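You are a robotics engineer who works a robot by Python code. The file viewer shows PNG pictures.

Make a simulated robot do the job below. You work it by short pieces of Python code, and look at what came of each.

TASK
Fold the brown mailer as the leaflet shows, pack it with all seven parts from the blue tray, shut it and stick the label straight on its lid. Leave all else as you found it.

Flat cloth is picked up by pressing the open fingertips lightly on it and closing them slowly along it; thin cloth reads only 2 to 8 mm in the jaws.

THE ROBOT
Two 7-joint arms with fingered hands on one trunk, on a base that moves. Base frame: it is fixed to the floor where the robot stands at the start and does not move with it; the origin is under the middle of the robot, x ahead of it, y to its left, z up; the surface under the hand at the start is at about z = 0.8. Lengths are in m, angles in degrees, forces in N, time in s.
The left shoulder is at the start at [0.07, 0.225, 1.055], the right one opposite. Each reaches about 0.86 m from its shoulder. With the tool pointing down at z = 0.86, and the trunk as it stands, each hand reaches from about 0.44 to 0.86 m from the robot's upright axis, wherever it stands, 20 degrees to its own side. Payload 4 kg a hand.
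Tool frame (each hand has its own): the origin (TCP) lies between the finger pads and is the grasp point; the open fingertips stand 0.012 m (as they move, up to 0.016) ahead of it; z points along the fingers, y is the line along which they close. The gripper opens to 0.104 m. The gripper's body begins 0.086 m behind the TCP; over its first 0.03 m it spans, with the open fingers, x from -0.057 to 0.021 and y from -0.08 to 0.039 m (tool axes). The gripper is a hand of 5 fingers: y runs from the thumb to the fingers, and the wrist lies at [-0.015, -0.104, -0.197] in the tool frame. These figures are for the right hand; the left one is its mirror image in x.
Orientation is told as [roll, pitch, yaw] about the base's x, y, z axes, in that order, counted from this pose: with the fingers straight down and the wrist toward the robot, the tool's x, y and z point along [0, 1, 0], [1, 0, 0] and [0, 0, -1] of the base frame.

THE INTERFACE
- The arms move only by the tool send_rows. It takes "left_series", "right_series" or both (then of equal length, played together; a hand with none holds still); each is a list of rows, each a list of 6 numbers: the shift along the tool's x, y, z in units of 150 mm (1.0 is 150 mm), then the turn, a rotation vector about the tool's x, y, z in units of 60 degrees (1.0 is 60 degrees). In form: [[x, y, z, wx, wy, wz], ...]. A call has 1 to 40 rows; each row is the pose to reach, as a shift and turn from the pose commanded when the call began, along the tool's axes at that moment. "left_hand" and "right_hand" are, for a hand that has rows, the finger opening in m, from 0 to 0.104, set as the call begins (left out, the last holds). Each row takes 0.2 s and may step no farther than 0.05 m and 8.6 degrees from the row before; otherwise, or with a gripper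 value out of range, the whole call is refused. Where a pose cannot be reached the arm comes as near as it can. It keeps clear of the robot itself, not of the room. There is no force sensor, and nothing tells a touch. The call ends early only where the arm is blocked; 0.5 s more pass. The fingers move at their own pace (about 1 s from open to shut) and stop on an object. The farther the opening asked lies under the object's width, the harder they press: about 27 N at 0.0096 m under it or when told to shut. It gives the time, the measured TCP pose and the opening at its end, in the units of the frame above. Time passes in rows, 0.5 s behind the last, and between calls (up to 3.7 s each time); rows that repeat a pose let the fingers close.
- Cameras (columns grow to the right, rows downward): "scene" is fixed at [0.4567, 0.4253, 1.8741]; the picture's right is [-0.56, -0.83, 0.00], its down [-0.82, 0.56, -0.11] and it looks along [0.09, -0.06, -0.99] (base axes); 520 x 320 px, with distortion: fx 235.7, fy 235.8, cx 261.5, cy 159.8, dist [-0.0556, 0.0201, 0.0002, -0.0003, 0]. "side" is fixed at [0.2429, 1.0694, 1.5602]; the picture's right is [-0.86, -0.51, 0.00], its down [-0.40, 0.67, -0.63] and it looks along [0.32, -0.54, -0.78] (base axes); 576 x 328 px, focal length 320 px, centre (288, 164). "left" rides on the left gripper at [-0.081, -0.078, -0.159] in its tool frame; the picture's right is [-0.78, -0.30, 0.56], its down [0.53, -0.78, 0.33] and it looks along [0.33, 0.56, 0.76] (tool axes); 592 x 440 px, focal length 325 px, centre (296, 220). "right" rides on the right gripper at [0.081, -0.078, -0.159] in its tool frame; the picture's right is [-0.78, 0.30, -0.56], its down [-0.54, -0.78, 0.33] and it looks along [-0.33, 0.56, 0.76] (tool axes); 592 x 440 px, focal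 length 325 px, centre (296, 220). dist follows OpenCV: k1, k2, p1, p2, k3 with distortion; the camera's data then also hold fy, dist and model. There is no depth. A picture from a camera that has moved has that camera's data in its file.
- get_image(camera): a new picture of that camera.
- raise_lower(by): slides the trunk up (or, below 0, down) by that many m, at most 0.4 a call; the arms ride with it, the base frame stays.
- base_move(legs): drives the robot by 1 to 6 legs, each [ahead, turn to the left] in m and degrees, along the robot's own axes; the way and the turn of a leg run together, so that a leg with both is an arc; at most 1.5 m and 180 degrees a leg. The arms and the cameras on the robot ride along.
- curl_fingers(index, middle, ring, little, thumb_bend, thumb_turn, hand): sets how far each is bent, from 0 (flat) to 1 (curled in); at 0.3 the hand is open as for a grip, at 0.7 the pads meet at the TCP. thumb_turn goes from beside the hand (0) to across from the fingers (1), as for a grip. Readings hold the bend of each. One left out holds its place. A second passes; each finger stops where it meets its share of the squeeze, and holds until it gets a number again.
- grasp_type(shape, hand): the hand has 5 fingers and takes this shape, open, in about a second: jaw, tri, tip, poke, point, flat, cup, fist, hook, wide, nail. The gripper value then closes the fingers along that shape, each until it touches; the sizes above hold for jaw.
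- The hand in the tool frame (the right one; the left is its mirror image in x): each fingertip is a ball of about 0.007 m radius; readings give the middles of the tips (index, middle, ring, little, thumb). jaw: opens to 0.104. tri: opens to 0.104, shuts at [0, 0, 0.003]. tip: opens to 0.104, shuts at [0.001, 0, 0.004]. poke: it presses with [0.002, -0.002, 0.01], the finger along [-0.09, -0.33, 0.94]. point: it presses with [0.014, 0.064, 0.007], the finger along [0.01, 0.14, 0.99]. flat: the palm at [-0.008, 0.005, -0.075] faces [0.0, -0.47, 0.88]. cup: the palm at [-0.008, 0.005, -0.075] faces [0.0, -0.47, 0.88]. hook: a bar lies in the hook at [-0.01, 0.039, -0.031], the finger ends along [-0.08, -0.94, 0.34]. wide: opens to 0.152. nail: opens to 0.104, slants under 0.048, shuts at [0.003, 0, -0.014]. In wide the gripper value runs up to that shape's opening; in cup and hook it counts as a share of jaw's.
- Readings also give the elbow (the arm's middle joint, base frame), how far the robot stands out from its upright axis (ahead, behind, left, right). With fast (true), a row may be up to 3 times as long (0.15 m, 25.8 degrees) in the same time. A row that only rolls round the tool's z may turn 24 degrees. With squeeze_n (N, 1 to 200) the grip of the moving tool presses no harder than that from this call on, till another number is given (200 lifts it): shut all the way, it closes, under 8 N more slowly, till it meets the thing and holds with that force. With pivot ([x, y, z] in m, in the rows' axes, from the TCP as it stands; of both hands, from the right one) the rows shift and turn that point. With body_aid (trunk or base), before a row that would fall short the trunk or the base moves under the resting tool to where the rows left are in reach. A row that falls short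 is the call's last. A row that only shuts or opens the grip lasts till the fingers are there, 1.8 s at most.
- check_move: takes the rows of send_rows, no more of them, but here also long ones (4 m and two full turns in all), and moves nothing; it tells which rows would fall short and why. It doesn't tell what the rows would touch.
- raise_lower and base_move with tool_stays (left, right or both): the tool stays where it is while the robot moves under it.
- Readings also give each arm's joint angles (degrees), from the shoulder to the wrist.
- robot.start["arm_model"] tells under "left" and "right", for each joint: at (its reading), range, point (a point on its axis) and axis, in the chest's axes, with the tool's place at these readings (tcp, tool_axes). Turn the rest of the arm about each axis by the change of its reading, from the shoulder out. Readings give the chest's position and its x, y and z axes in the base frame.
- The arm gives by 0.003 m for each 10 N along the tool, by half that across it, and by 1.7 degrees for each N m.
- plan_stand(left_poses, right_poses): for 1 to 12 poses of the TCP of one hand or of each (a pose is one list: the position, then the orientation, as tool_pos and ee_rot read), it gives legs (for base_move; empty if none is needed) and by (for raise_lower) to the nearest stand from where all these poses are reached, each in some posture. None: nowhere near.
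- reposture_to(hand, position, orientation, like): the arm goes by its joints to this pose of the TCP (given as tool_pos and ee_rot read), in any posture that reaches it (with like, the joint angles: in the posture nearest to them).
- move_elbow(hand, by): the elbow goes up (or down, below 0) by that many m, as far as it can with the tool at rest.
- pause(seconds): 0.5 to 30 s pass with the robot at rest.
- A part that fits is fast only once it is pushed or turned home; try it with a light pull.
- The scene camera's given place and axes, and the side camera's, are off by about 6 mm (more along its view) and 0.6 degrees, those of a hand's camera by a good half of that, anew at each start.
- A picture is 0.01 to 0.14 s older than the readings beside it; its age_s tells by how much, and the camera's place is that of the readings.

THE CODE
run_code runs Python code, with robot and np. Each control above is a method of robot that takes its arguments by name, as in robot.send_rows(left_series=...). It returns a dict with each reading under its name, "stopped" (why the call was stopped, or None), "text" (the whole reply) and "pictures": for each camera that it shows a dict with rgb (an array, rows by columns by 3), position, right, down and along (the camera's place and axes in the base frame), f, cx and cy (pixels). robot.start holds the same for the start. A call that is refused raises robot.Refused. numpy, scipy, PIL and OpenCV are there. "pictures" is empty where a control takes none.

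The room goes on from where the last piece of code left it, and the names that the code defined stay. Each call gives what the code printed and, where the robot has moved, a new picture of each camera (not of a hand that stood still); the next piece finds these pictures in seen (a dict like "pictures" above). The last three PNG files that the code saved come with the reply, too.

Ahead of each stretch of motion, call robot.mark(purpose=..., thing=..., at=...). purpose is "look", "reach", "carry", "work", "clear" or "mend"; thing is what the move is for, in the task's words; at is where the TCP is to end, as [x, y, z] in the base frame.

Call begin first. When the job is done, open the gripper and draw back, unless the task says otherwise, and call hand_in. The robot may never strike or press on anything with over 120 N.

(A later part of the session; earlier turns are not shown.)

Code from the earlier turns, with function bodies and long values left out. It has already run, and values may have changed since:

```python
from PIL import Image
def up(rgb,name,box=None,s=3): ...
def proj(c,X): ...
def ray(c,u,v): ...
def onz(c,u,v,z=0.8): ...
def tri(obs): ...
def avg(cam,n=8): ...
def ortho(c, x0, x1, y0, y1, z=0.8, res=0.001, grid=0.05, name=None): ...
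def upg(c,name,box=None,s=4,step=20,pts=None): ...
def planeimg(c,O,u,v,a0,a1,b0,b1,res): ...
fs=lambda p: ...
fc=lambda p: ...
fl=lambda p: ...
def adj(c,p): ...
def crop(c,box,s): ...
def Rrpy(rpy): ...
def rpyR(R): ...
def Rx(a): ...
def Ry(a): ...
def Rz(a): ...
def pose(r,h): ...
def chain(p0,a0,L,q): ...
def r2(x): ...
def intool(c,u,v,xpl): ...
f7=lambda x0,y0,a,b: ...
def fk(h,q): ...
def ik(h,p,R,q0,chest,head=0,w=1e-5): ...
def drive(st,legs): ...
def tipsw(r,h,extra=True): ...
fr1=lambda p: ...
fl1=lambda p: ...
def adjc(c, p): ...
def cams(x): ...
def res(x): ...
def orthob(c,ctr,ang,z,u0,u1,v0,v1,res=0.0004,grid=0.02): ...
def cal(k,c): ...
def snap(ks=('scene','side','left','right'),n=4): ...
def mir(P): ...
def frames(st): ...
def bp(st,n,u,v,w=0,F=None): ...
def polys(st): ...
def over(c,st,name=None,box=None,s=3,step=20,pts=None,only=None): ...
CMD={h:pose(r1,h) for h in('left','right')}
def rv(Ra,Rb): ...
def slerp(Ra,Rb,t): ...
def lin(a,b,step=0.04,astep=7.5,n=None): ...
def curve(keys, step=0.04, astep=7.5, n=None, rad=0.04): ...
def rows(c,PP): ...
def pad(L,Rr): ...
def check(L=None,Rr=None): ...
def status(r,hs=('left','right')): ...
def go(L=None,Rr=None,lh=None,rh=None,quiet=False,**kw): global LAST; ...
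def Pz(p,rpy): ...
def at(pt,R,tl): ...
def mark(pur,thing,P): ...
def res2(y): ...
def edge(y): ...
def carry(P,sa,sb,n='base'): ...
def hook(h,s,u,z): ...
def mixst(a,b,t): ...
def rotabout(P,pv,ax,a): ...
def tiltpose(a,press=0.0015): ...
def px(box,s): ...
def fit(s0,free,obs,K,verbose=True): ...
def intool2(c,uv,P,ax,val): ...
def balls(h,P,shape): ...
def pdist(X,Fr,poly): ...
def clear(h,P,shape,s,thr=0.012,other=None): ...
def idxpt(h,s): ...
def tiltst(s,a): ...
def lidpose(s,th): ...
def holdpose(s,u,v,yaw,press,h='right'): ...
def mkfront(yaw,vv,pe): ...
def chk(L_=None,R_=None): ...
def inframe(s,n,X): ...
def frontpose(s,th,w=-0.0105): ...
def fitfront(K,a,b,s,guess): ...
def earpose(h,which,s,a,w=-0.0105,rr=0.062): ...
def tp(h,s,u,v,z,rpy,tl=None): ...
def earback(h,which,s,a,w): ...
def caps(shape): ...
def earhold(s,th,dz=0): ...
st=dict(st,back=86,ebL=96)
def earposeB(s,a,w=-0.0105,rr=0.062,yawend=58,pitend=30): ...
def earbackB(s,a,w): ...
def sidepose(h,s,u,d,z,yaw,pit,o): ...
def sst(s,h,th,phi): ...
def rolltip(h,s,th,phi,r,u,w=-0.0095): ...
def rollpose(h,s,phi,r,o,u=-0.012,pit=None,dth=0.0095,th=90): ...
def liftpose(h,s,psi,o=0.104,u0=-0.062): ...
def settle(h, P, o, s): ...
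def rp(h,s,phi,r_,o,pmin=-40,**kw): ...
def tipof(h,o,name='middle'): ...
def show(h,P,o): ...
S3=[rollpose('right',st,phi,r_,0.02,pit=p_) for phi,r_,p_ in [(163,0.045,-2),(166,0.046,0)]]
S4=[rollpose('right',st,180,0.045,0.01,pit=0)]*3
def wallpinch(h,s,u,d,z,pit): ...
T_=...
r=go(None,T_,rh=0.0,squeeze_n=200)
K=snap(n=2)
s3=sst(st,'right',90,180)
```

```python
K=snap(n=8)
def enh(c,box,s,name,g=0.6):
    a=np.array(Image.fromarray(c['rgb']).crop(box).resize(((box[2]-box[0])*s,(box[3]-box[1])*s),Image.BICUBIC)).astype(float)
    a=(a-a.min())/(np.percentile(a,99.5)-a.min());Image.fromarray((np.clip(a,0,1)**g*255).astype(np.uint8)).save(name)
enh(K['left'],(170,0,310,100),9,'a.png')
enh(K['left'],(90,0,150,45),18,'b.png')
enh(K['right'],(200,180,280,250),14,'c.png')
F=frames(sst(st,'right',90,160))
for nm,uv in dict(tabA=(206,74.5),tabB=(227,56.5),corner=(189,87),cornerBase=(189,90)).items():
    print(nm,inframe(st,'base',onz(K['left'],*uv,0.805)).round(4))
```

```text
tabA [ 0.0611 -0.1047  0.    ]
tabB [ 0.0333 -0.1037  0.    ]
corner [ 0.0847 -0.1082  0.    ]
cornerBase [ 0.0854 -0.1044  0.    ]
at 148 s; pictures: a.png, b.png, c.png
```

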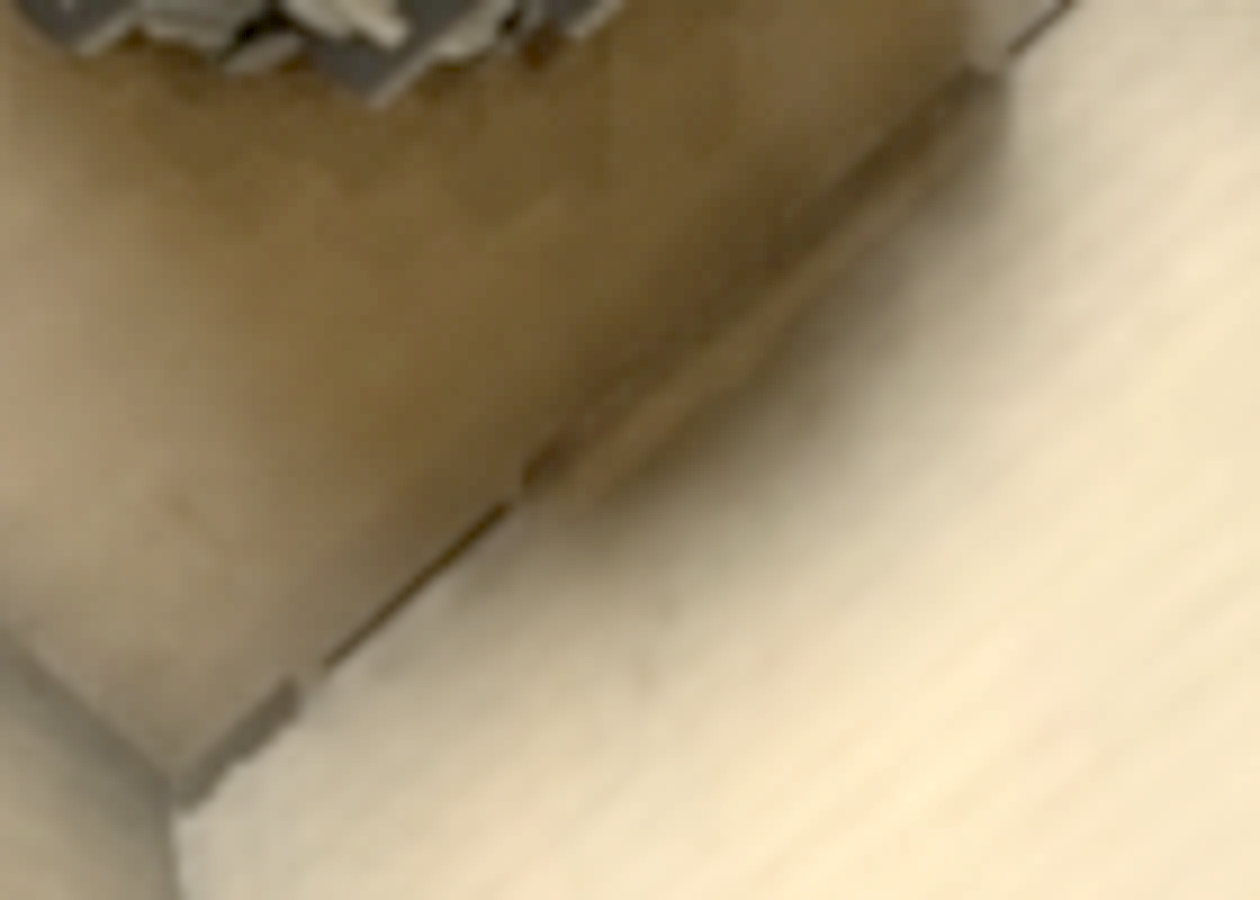

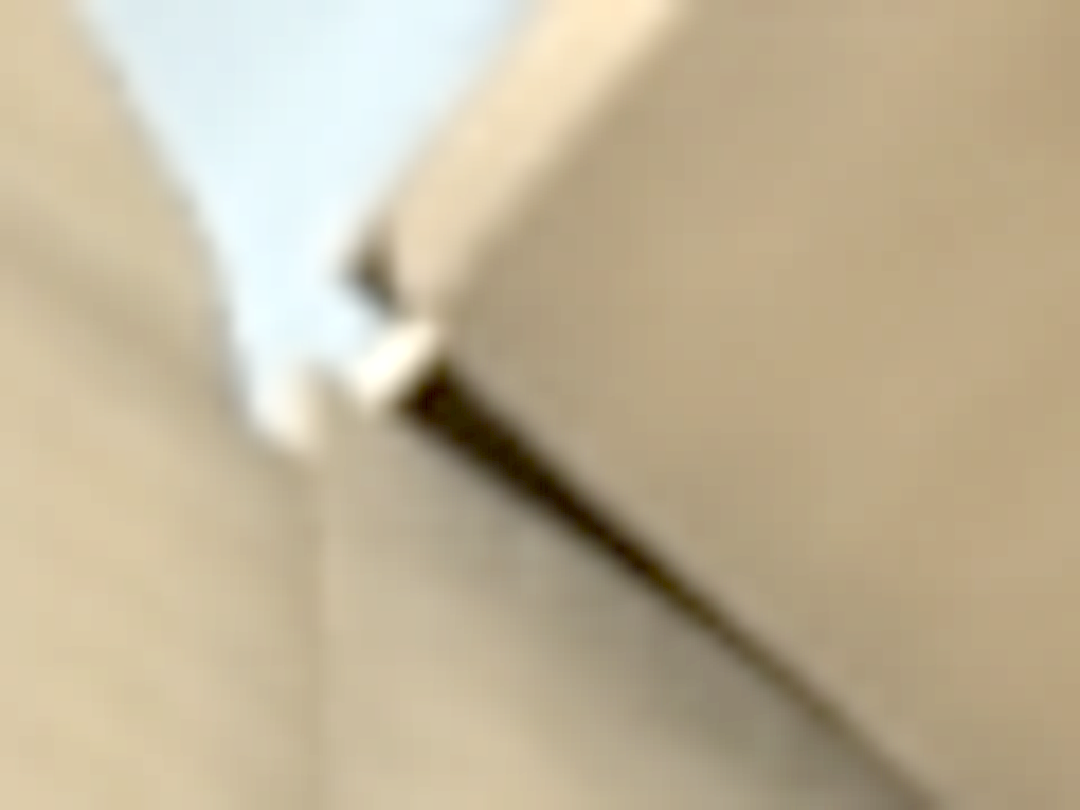

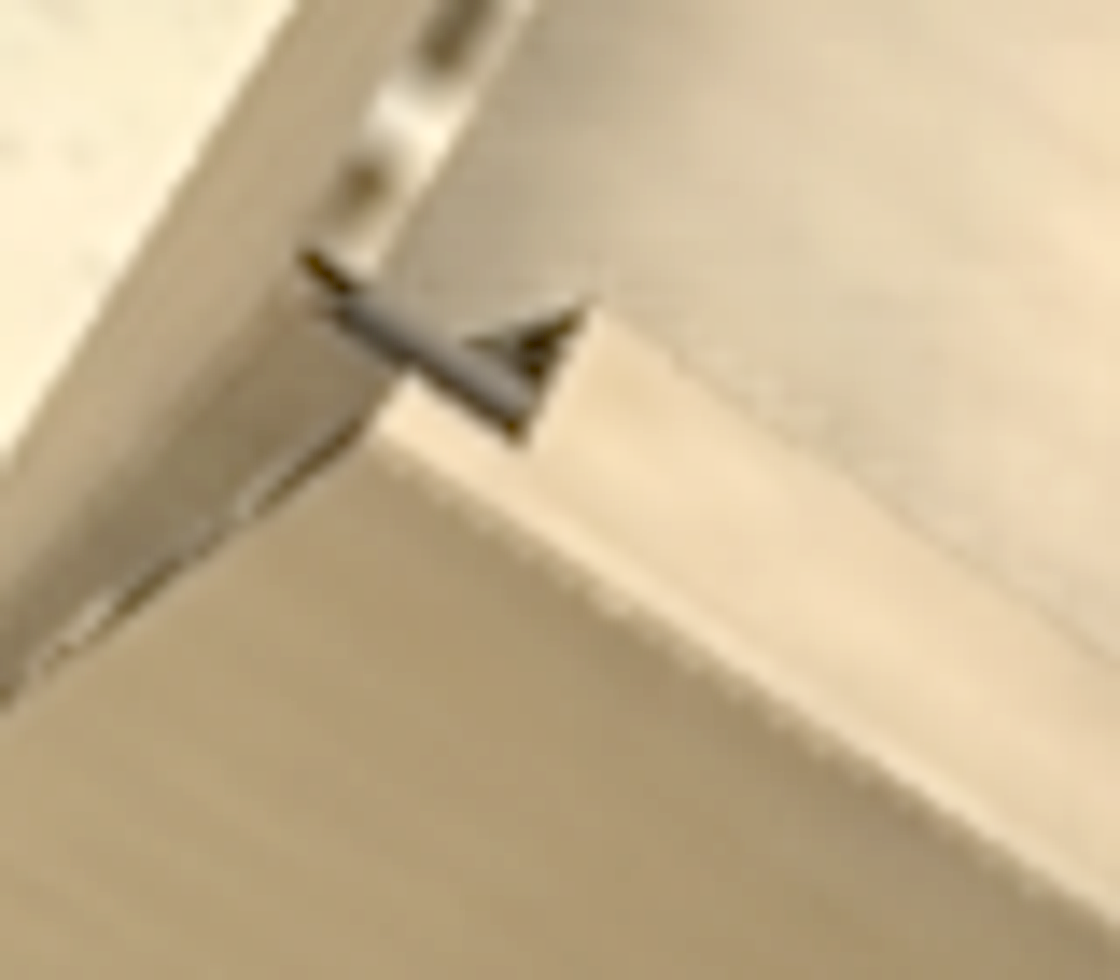

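```python
for o,d,phi in ((0.034,-0.0135,163),(0.02,-0.008,172),(0.012,-0.003,180)):
  for z,pit in [(0.017,0),(0.017,-4),(0.017,-8),(0.02,-4),(0.02,0)]:
    P=wallpinch('right',st,-0.0228,d,z,pit);print(o,z,pit,clear('right',P,o,dict(sst(st,'right',90,phi),ebR=90,efR=90),0.006))
```

```text
0.034 0.017 0 index-base+ 3, middle-base+ 2, thumb-efR- 2, thumb-outR- -2, thumb-stpR- -2, index-innR- 1, middle-innR- 1, ring-innR- 3, thumb-innR+ 5, middle-TABLE 4
0.034 0.017 -4 index-base+ 4, middle-base+ 4, thumb-base+ 6, thumb-efR- 4, thumb-outR- 1, thumb-stpR- 2, index-innR- 2, middle-innR- 2, ring-innR- 4, thumb-TABLE 3
0.034 0.017 -8 middle-base+ 6, thumb-base+ 4, thumb-efR- 3, thumb-outR- 0, palm-stpR- 6, palm-innR- 6, index-innR- 3, middle-innR- 3, ring-innR- 4, thumb-TABLE 1
0.034 0.02 -4 thumb-efR- 4, thumb-outR- 1, thumb-stpR- 3, index-innR- 3, middle-innR- 3, ring-innR- 4
0.034 0.02 0 index-base+ 6, middle-base+ 5, thumb-efR- 3, thumb-outR- -2, thumb-stpR- -1, index-innR- 2, middle-innR- 2, ring-innR- 4, thumb-innR+ 6
0.02 0.017 0 index-base+ 4, middle-base+ 4, thumb-efR- 2, thumb-outR- 0, thumb-stpR- 3, index-innR- 0, middle-innR- 0, ring-innR- 2, little-innR- 4, middle-TABLE 6
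0.02 0.017 -4 index-base+ 5, middle-base+ 5, thumb-base+ 6, thumb-efR- 2, thumb-outR- -0, palm-stpR- 6, index-innR- 1, middle-innR- 1, ring-innR- 2, little-innR- 4, thumb-TABLE 4
0.02 0.017 -8 middle-base+ 6, thumb-base+ 5, thumb-efR- 2, thumb-outR- -1, palm-stpR- 4, little-stpR- 3, palm-innR- 4, index-innR- 1, middle-innR- 1, ring-innR- 2, little-innR- 2, thumb-TABLE 3
0.02 0.02 -4 thumb-efR- 2, thumb-outR- -0, index-innR- 1, middle-innR- 1, ring-innR- 3, little-innR- 4
0.02 0.02 0 thumb-efR- 2, thumb-outR- -0, thumb-stpR- 3, index-innR- 1, middle-innR- 1, ring-innR- 2, little-innR- 5
0.012 0.017 0 index-base+ 4, middle-base+ 4, thumb-efR- 4, thumb-outR- 1, palm-stpR- 6, little-stpR- 5, index-innR- 1, middle-innR- 1, ring-innR- 2, little-innR- 3
0.012 0.017 -4 index-base+ 5, middle-base+ 5, thumb-efR- 3, thumb-outR- 1, palm-stpR- 4, little-stpR- 1, palm-innR- 5, index-innR- 1, middle-innR- 1, ring-innR- 2, little-innR- 1, thumb-TABLE 6
0.012 0.017 -8 little-ebR+ 5, thumb-efR- 3, palm-outR+ 6, little-outR+ 4, thumb-outR- 0, palm-stpR- 3, index-stpR- 4, ring-stpR- 6, little-stpR- -3, palm-innR- 4, index-innR- 2, middle-innR- 2, ring-innR- 2, little-innR- -3, thumb-TABLE 5
0.012 0.02 -4 thumb-efR- 3, thumb-outR- 1, little-stpR- 2, index-innR- 1, middle-innR- 1, ring-innR- 2, little-innR- 2
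0.012 0.02 0 thumb-efR- 4, thumb-outR- 1, index-innR- 1, middle-innR- 1, ring-innR- 2, little-innR- 3
at 148 s; pictures: none, as the robot has not moved
```

```python
mark('mend','right side wall of the mailer',wallpinch('right',st,-0.0228,-0.003,0.018,1))
r=go(None,[wallpinch('right',st,-0.0228,-0.002,0.036,3)],quiet=True)
r=go(None,[wallpinch('right',st,-0.0228,d,z,p_) for d,z,p_ in [(-0.012,0.036,0),(-0.0145,0.031,-2),(-0.0145,0.024,-2),(-0.0145,0.018,-2)]],rh=0.036)
if abs(pose(r,'right')[0][2]-CMD['right'][0][2])<0.005:
    mark('work','right side wall of the mailer',wallpinch('right',st,-0.0228,-0.003,0.018,1))
    r=go(None,[wallpinch('right',st,-0.0228,d,z,p_) for d,z,p_ in [(-0.011,0.018,-1),(-0.007,0.018,0),(-0.003,0.018,1),(-0.003,0.018,1),(-0.003,0.018,1)]],rh=0.0)
K=snap(n=2)
s3=sst(st,'right',90,180)
over(K['side'],s3,'a.png',(300,110,430,220),8)
over(K['right'],s3,'b.png',None,2)
over(K['left'],None,'c.png',(80,0,330,130),5)
```

```text
l tcp [0.3631 0.7229 0.8186] [0.5, 5.5, -87.3] err mm [ 1.4 -3.6  7.6] deg [-1.5 -0.6  0.1] gap 0.0005 q [29.7, 24.6, -38.5, 95.2, 61.9, -83.2, -50.8] 
   tips [[-0.0069, 0.0099, 0.0008], [0.0102, 0.0526, 0.0033], [0.0275, 0.0529, -0.0005], [0.043, 0.0528, -0.0171], [0.0013, -0.0036, 0.0003]]
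r tcp [0.2992 0.4891 0.8239] [-0.5, -2.4, 86.6] err mm [-3.2  1.4  0.9] deg [ 0.4 -0.5  0.2] gap 0.0412 q [12.5, 41.7, -30.1, 113.0, 71.3, -71.3, -48.5] 
   tips [[0.0056, 0.0298, 0.0038], [-0.0108, 0.028, 0.0043], [-0.0291, 0.0256, -0.0007], [-0.0426, 0.0273, -0.0112], [0.0006, -0.0275, 0.0028]]
t 149.6 stopped None chest [-0.0999, 0.6118, 1.2254]
l tcp [0.3621 0.724  0.8192] [0.6, 5.5, -87.3] err mm [ 0.4 -2.5  8.2] deg [-1.5 -0.7  0.1] gap 0.0004 q [29.7, 24.7, -38.4, 95.1, 61.9, -83.2, -50.9] 
   tips [[-0.0069, 0.0099, 0.0008], [0.011, 0.0516, 0.0029], [0.0275, 0.0529, -0.0005], [0.043, 0.0528, -0.0171], [0.0013, -0.0036, 0.0003]]
r tcp [0.3005 0.4749 0.8227] [-0.4, 0.5, 86.8] err mm [-1.2 -1.3 -0.3] deg [ 0.5 -0.4  0.4] gap 0.0177 q [13.5, 42.6, -30.8, 113.2, 69.9, -73.2, -47.4] 
   tips [[0.0066, 0.0154, 0.0021], [-0.0111, 0.0141, 0.002], [-0.0269, 0.0158, -0.0013], [-0.0431, 0.0148, -0.012], [0.0016, -0.0102, 0.0007]]
t 151.6 stopped None chest [-0.1005, 0.612, 1.2263]
at 152 s; pictures: scene, right, side, a.png, b.png, c.png
```

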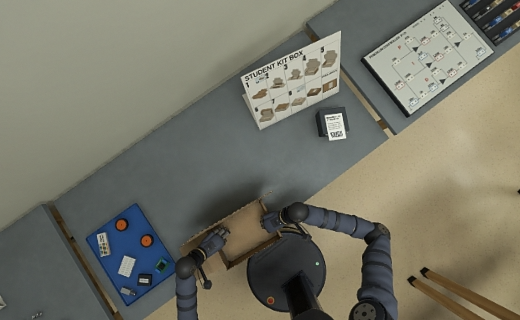

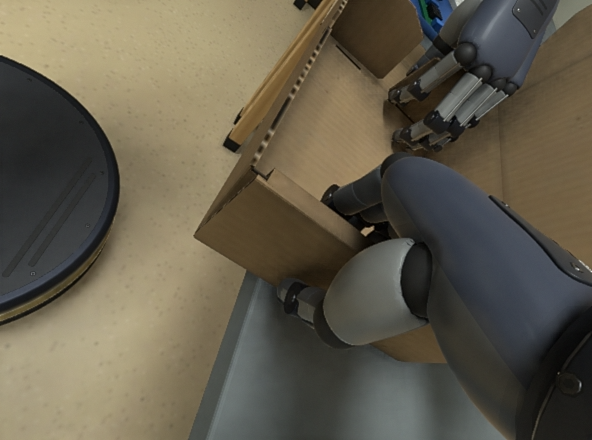

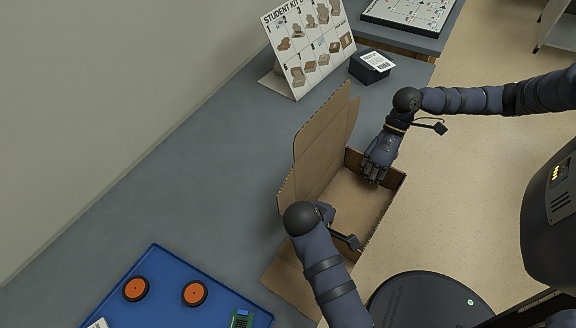

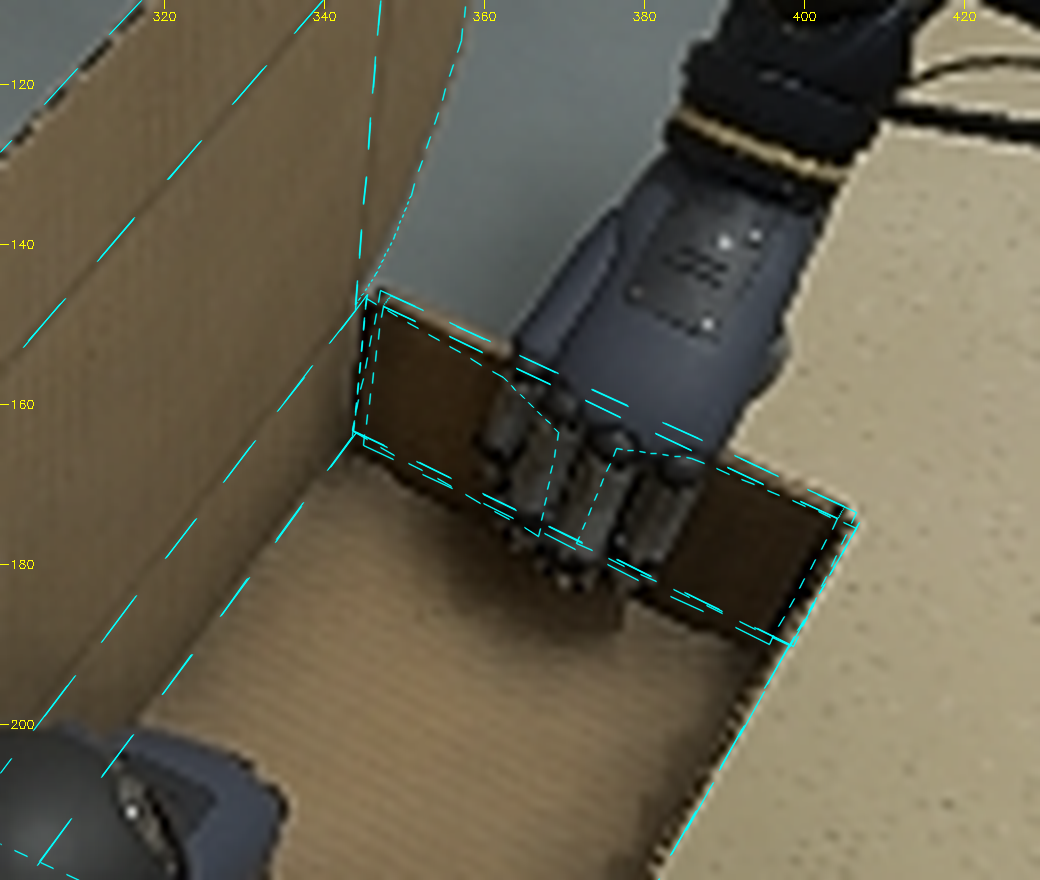

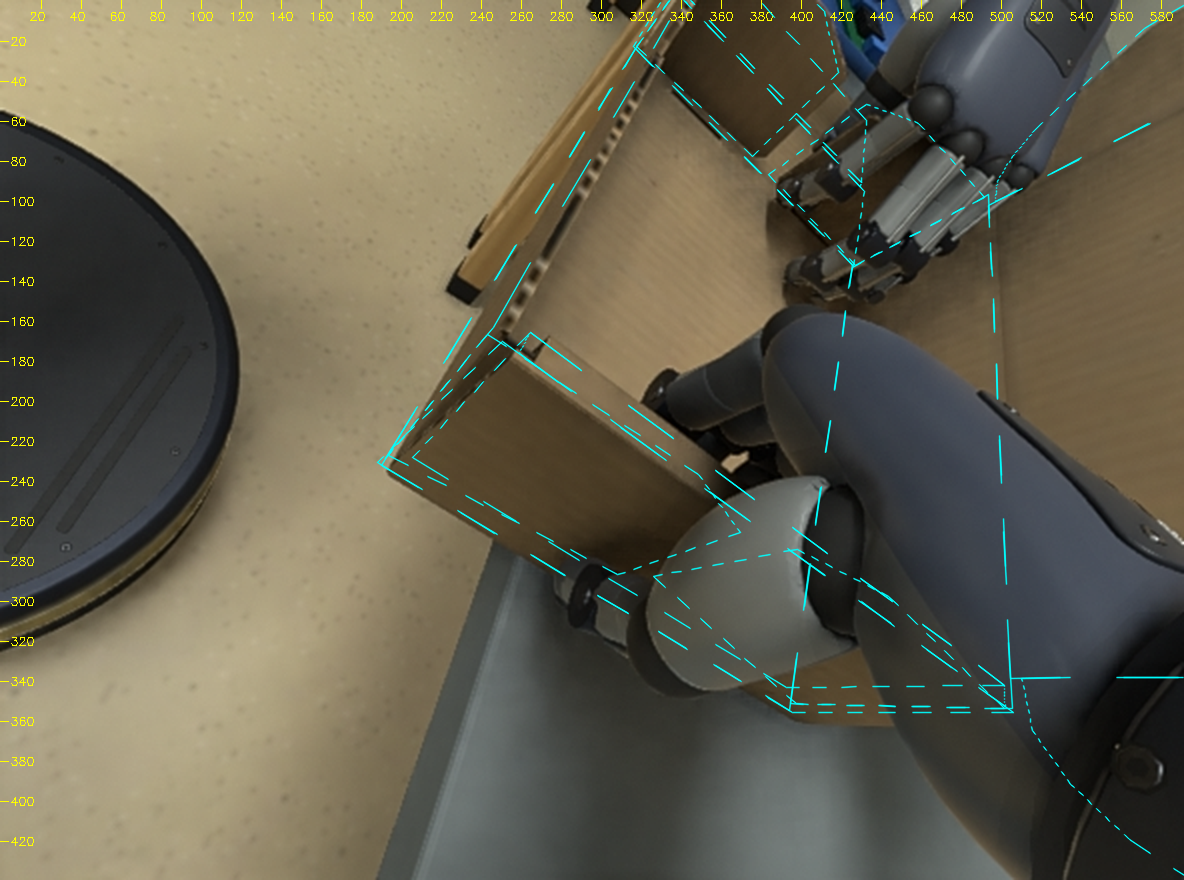

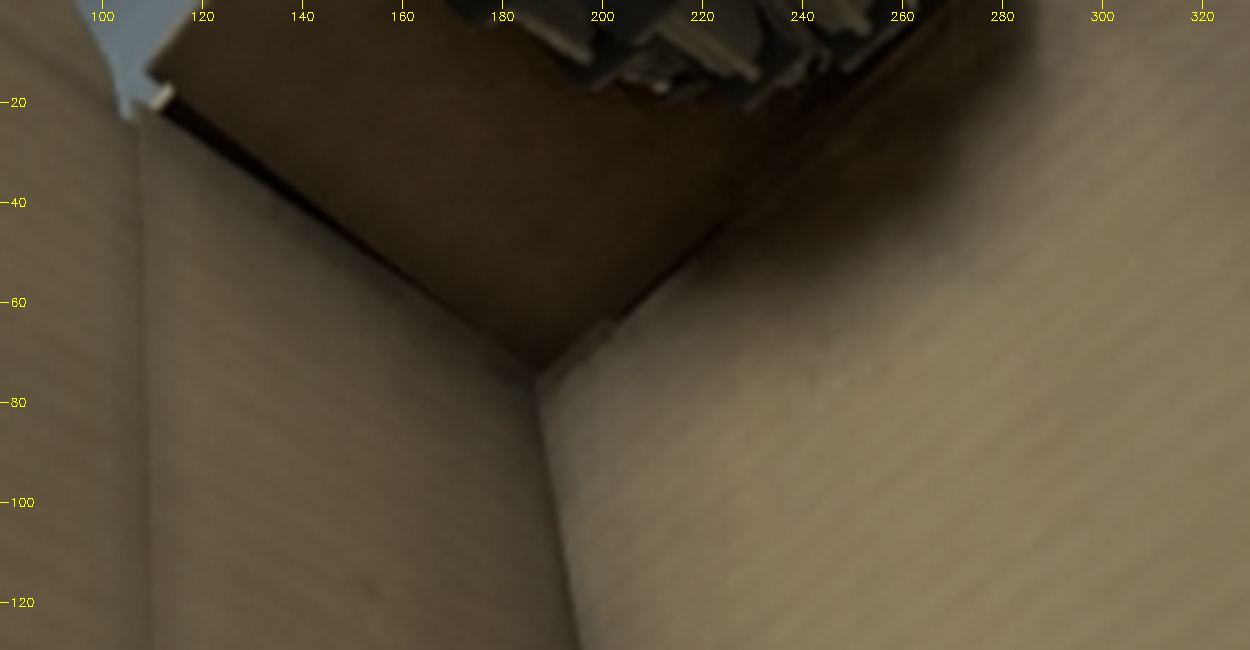

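```python
K=snap(n=8)
enh(K['left'],(170,0,310,100),9,'a.png')
enh(K['left'],(90,0,150,45),18,'b.png')
enh(K['right'],(230,150,310,220),14,'c.png')
for nm,uv in dict(tabA=(203,64),tabB=(224,45.5),corner=(188,74),cornerBase=(188,77.5),slotA=(200.5,61.5),slotB=(225.5,38)).items():
    print(nm,inframe(st,'base',onz(K['left'],*uv,0.805)).round(4))
```

```text
tabA [ 0.0644 -0.1225  0.    ]
tabB [ 0.036  -0.1215  0.    ]
corner [ 0.0853 -0.1274  0.    ]
cornerBase [ 0.0862 -0.1229  0.    ]
slotA [ 0.0667 -0.1286  0.    ]
slotB [ 0.0322 -0.129   0.    ]
at 152 s; pictures: a.png, b.png, c.png
```

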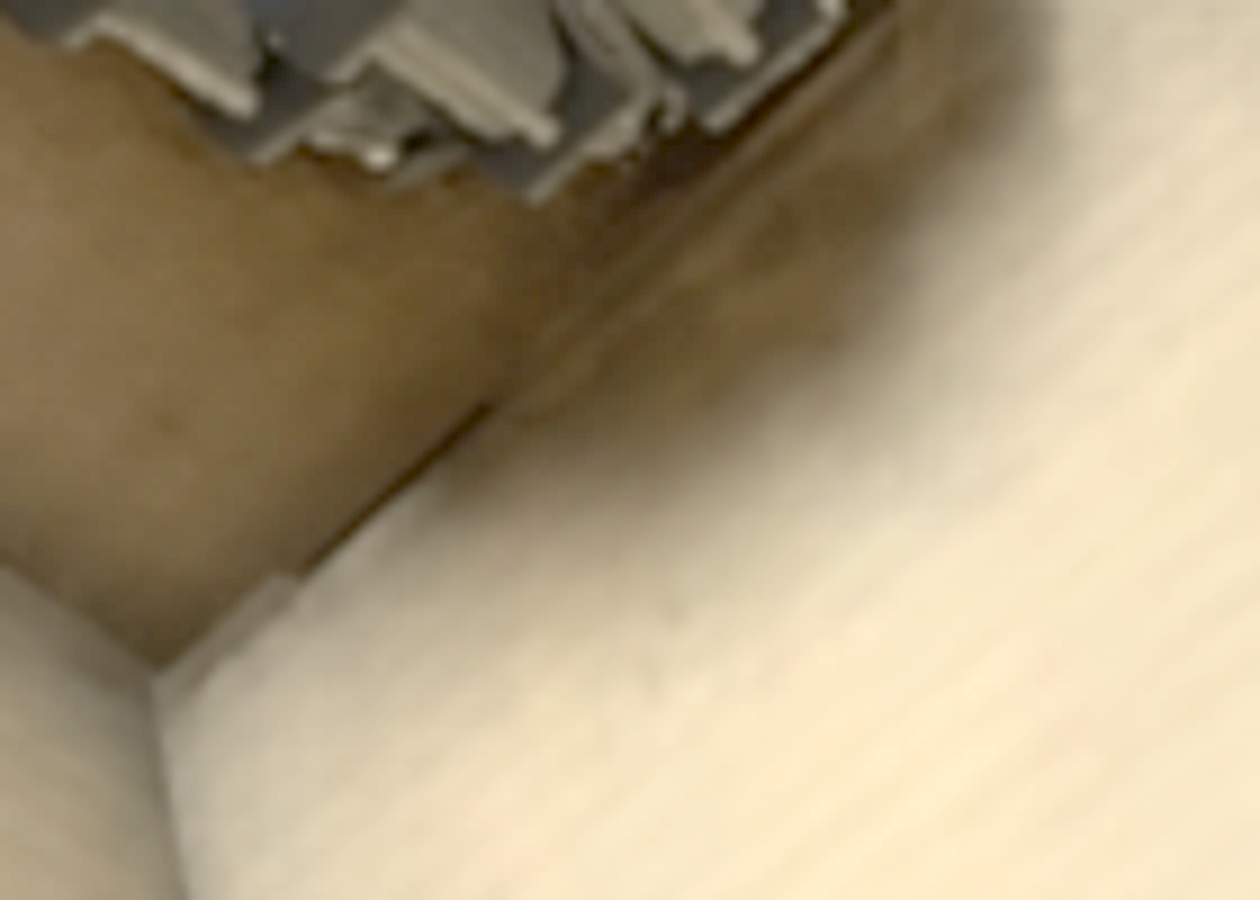

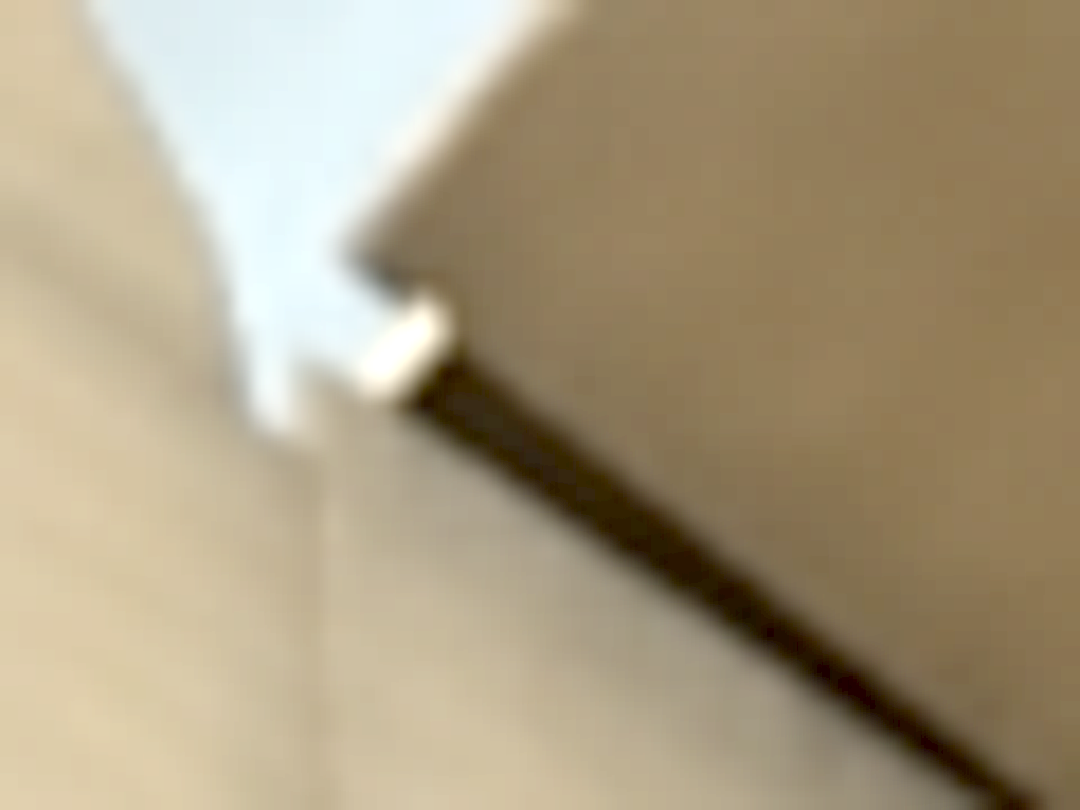

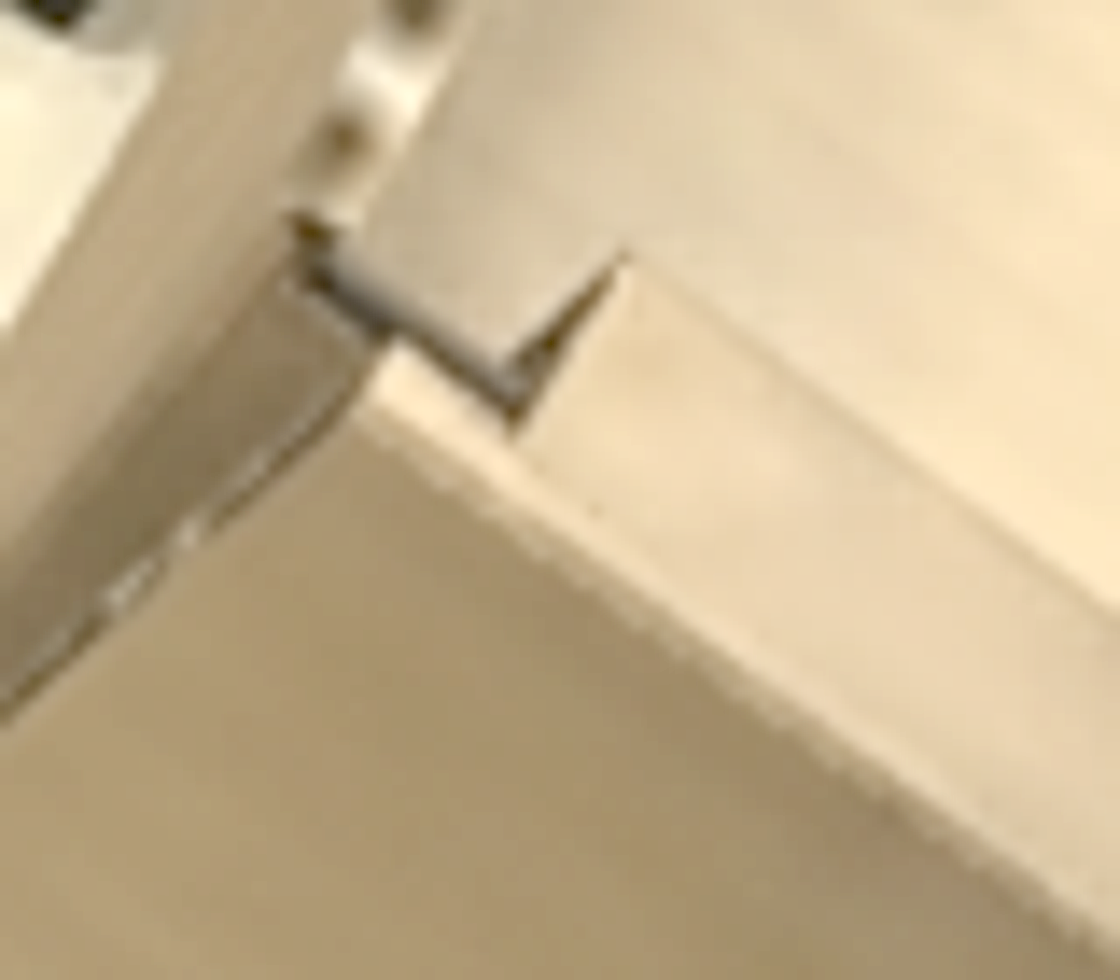

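```python
L0=CMD['left']
Lp=(L0[0]+[0,0.001,-0.003],L0[1])
U_=[wallpinch('right',st,-0.0228,d,z,p_) for d,z,p_ in [(-0.001,0.018,-1),(0.002,0.0185,-3),(0.005,0.019,-4),(0.005,0.019,-4)]]
r=go([Lp]*4,U_,rh=0.0)
K=snap(n=4)
enh(K['left'],(170,0,310,100),9,'a.png')
enh(K['right'],(200,130,340,270),7,'b.png')
over(K['side'],s3,'c.png',(300,110,430,220),8)
```

```text
l tcp [0.3636 0.7231 0.8183] [0.6, 4.7, -87.2] err mm [ 1.9 -4.4 10.3] deg [-2.3 -0.7  0.2] gap 0.0005 q [29.4, 24.8, -38.2, 95.0, 62.3, -82.6, -51.4] 
   tips [[-0.0069, 0.0099, 0.0008], [0.0104, 0.052, 0.0023], [0.0275, 0.0529, -0.0005], [0.043, 0.0528, -0.0171], [0.0013, -0.0036, 0.0003]]
r tcp [0.3001 0.4702 0.8256] [-0.5, -4.5, 86.9] err mm [-1.1  2.   1.6] deg [ 0.5 -0.5  0.5] gap 0.0109 q [10.3, 44.4, -27.5, 112.3, 76.2, -69.7, -53.0] 
   tips [[0.0032, 0.0131, 0.0024], [-0.0105, 0.0131, 0.0032], [-0.0267, 0.0147, -0.0009], [-0.043, 0.0138, -0.0119], [-0.0004, -0.0059, 0.001]]
t 152.7 stopped None chest [-0.1002, 0.6117, 1.2257]
at 153 s; pictures: scene, right, side, a.png, b.png, c.png
```

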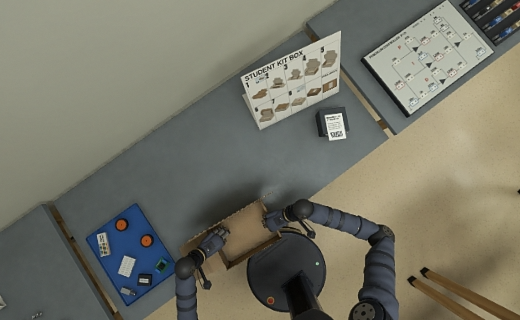

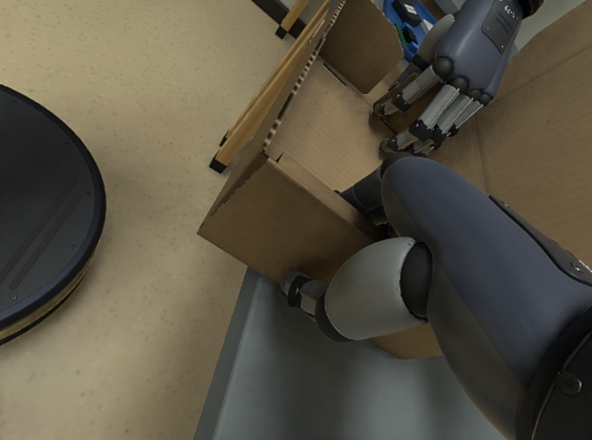

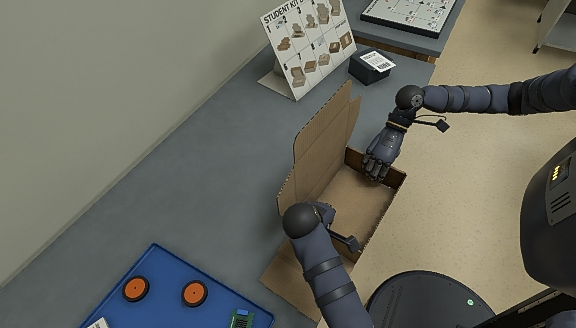

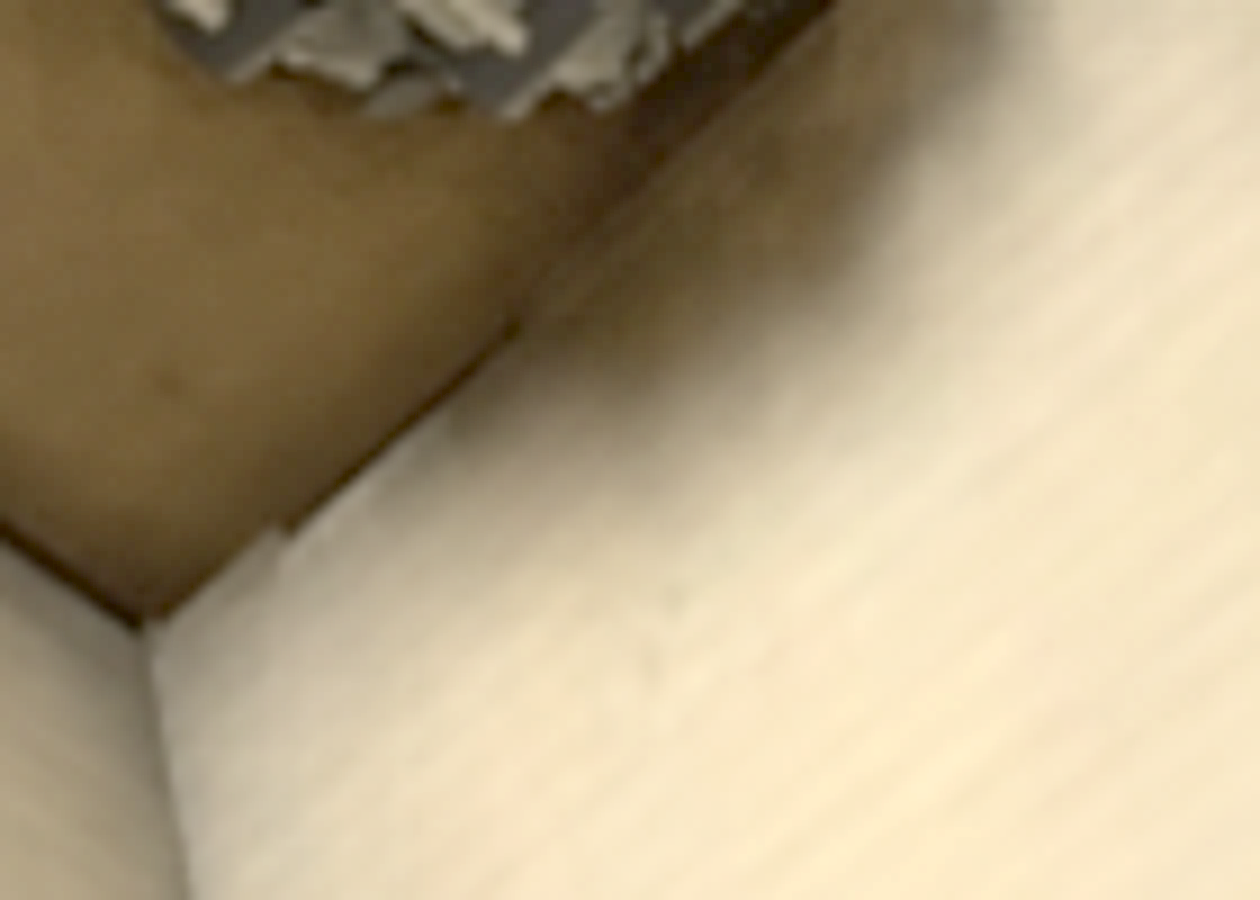

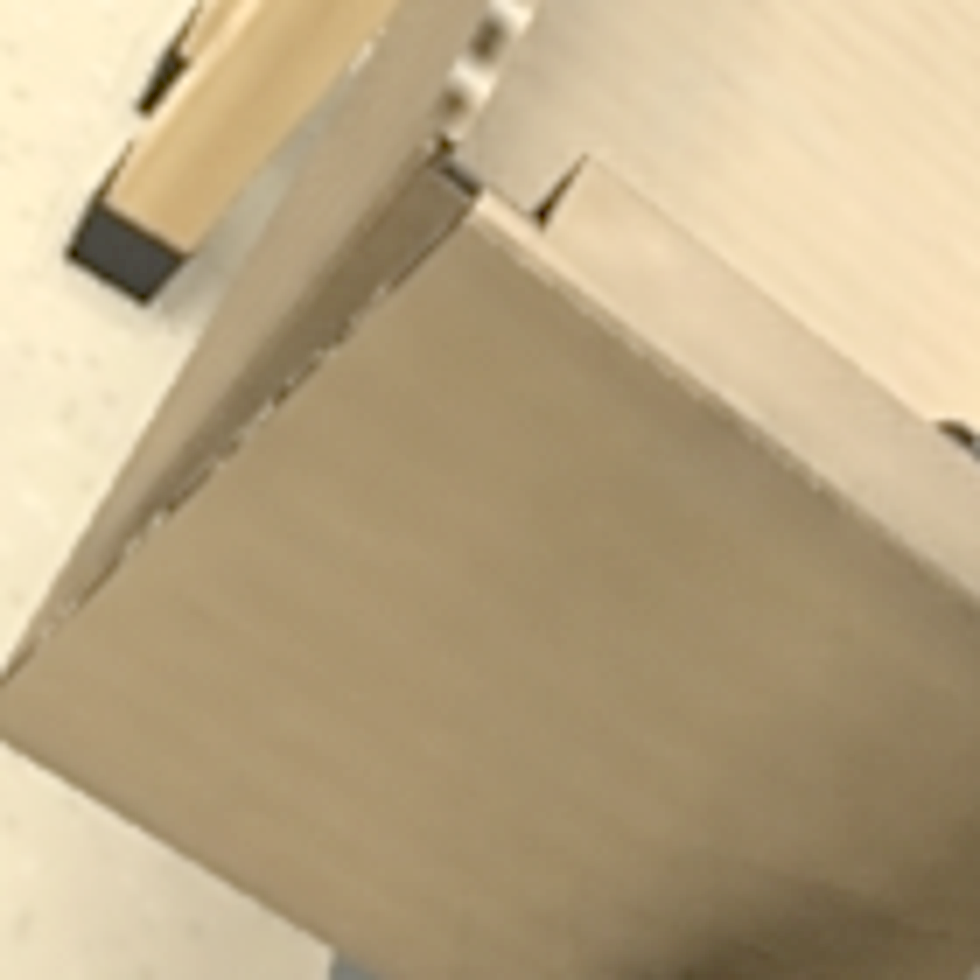

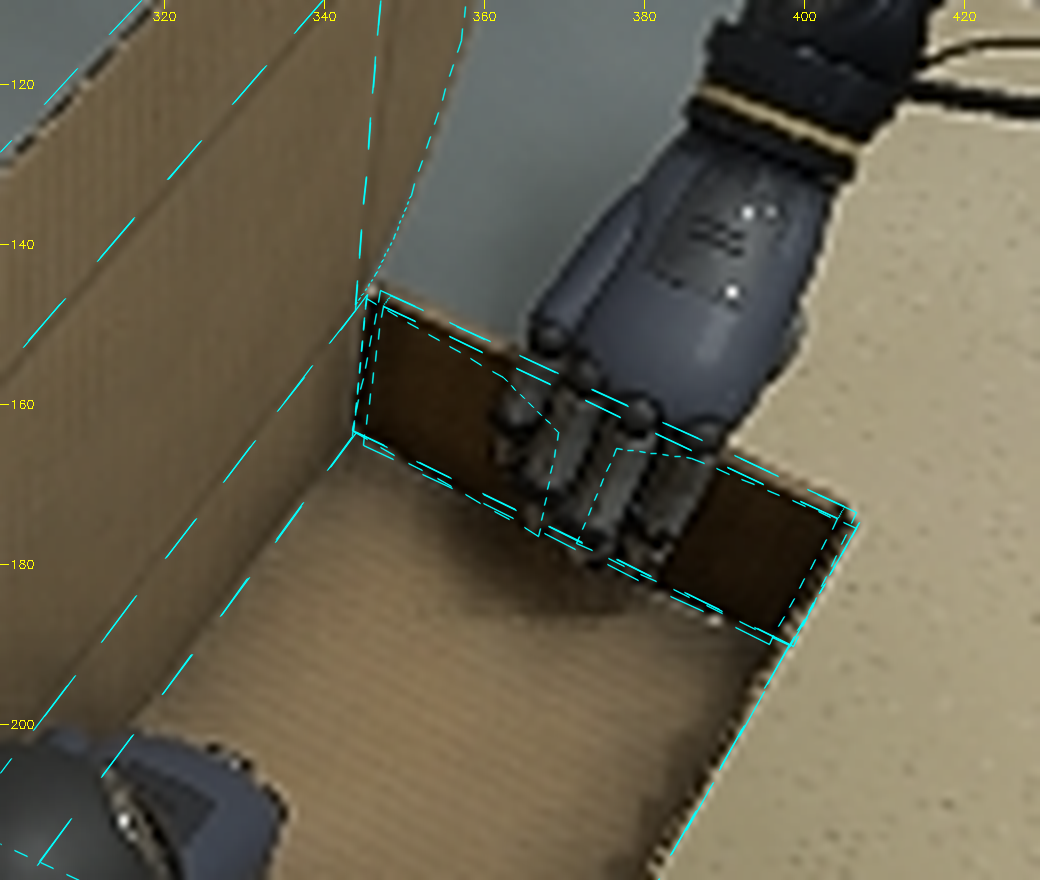

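```python
U_=[wallpinch('right',st,-0.0228,d,z,p_) for d,z,p_ in [(0.001,0.017,-1),(-0.001,0.014,3),(-0.001,0.012,5)]]
r=go([L0]*3,U_,rh=0.0)
K=snap(n=4)
enh(K['left'],(170,0,310,100),9,'a.png')
enh(K['right'],(200,130,340,270),7,'b.png')
enh(K['left'],(90,0,150,45),18,'c.png')
```

```text
l tcp [0.3636 0.7228 0.8185] [0.5, 5.2, -87.4] err mm [ 1.9 -3.7  7.5] deg [-1.8 -0.6 -0. ] gap 0.0004 q [29.6, 24.7, -38.3, 94.8, 62.1, -82.9, -51.3] 
   tips [[-0.0069, 0.0099, 0.0008], [0.0112, 0.0522, 0.003], [0.0275, 0.0529, -0.0005], [0.043, 0.0528, -0.0171], [0.0013, -0.0036, 0.0003]]
r tcp [0.3002 0.4728 0.8225] [-0.5, 4.6, 86.6] err mm [-1.3 -1.4  5.5] deg [ 0.4 -0.5  0.2] gap 0.0103 q [15.7, 42.2, -33.1, 113.8, 66.3, -75.8, -44.0] 
   tips [[0.0056, 0.0109, 0.0033], [-0.0105, 0.0111, 0.0019], [-0.0268, 0.0118, -0.0018], [-0.0426, 0.0107, -0.0126], [0.0006, -0.0061, 0.0016]]
t 153.7 stopped None chest [-0.1022, 0.6107, 1.2263]
at 154 s; pictures: scene, right, side, a.png, b.png, c.png
```

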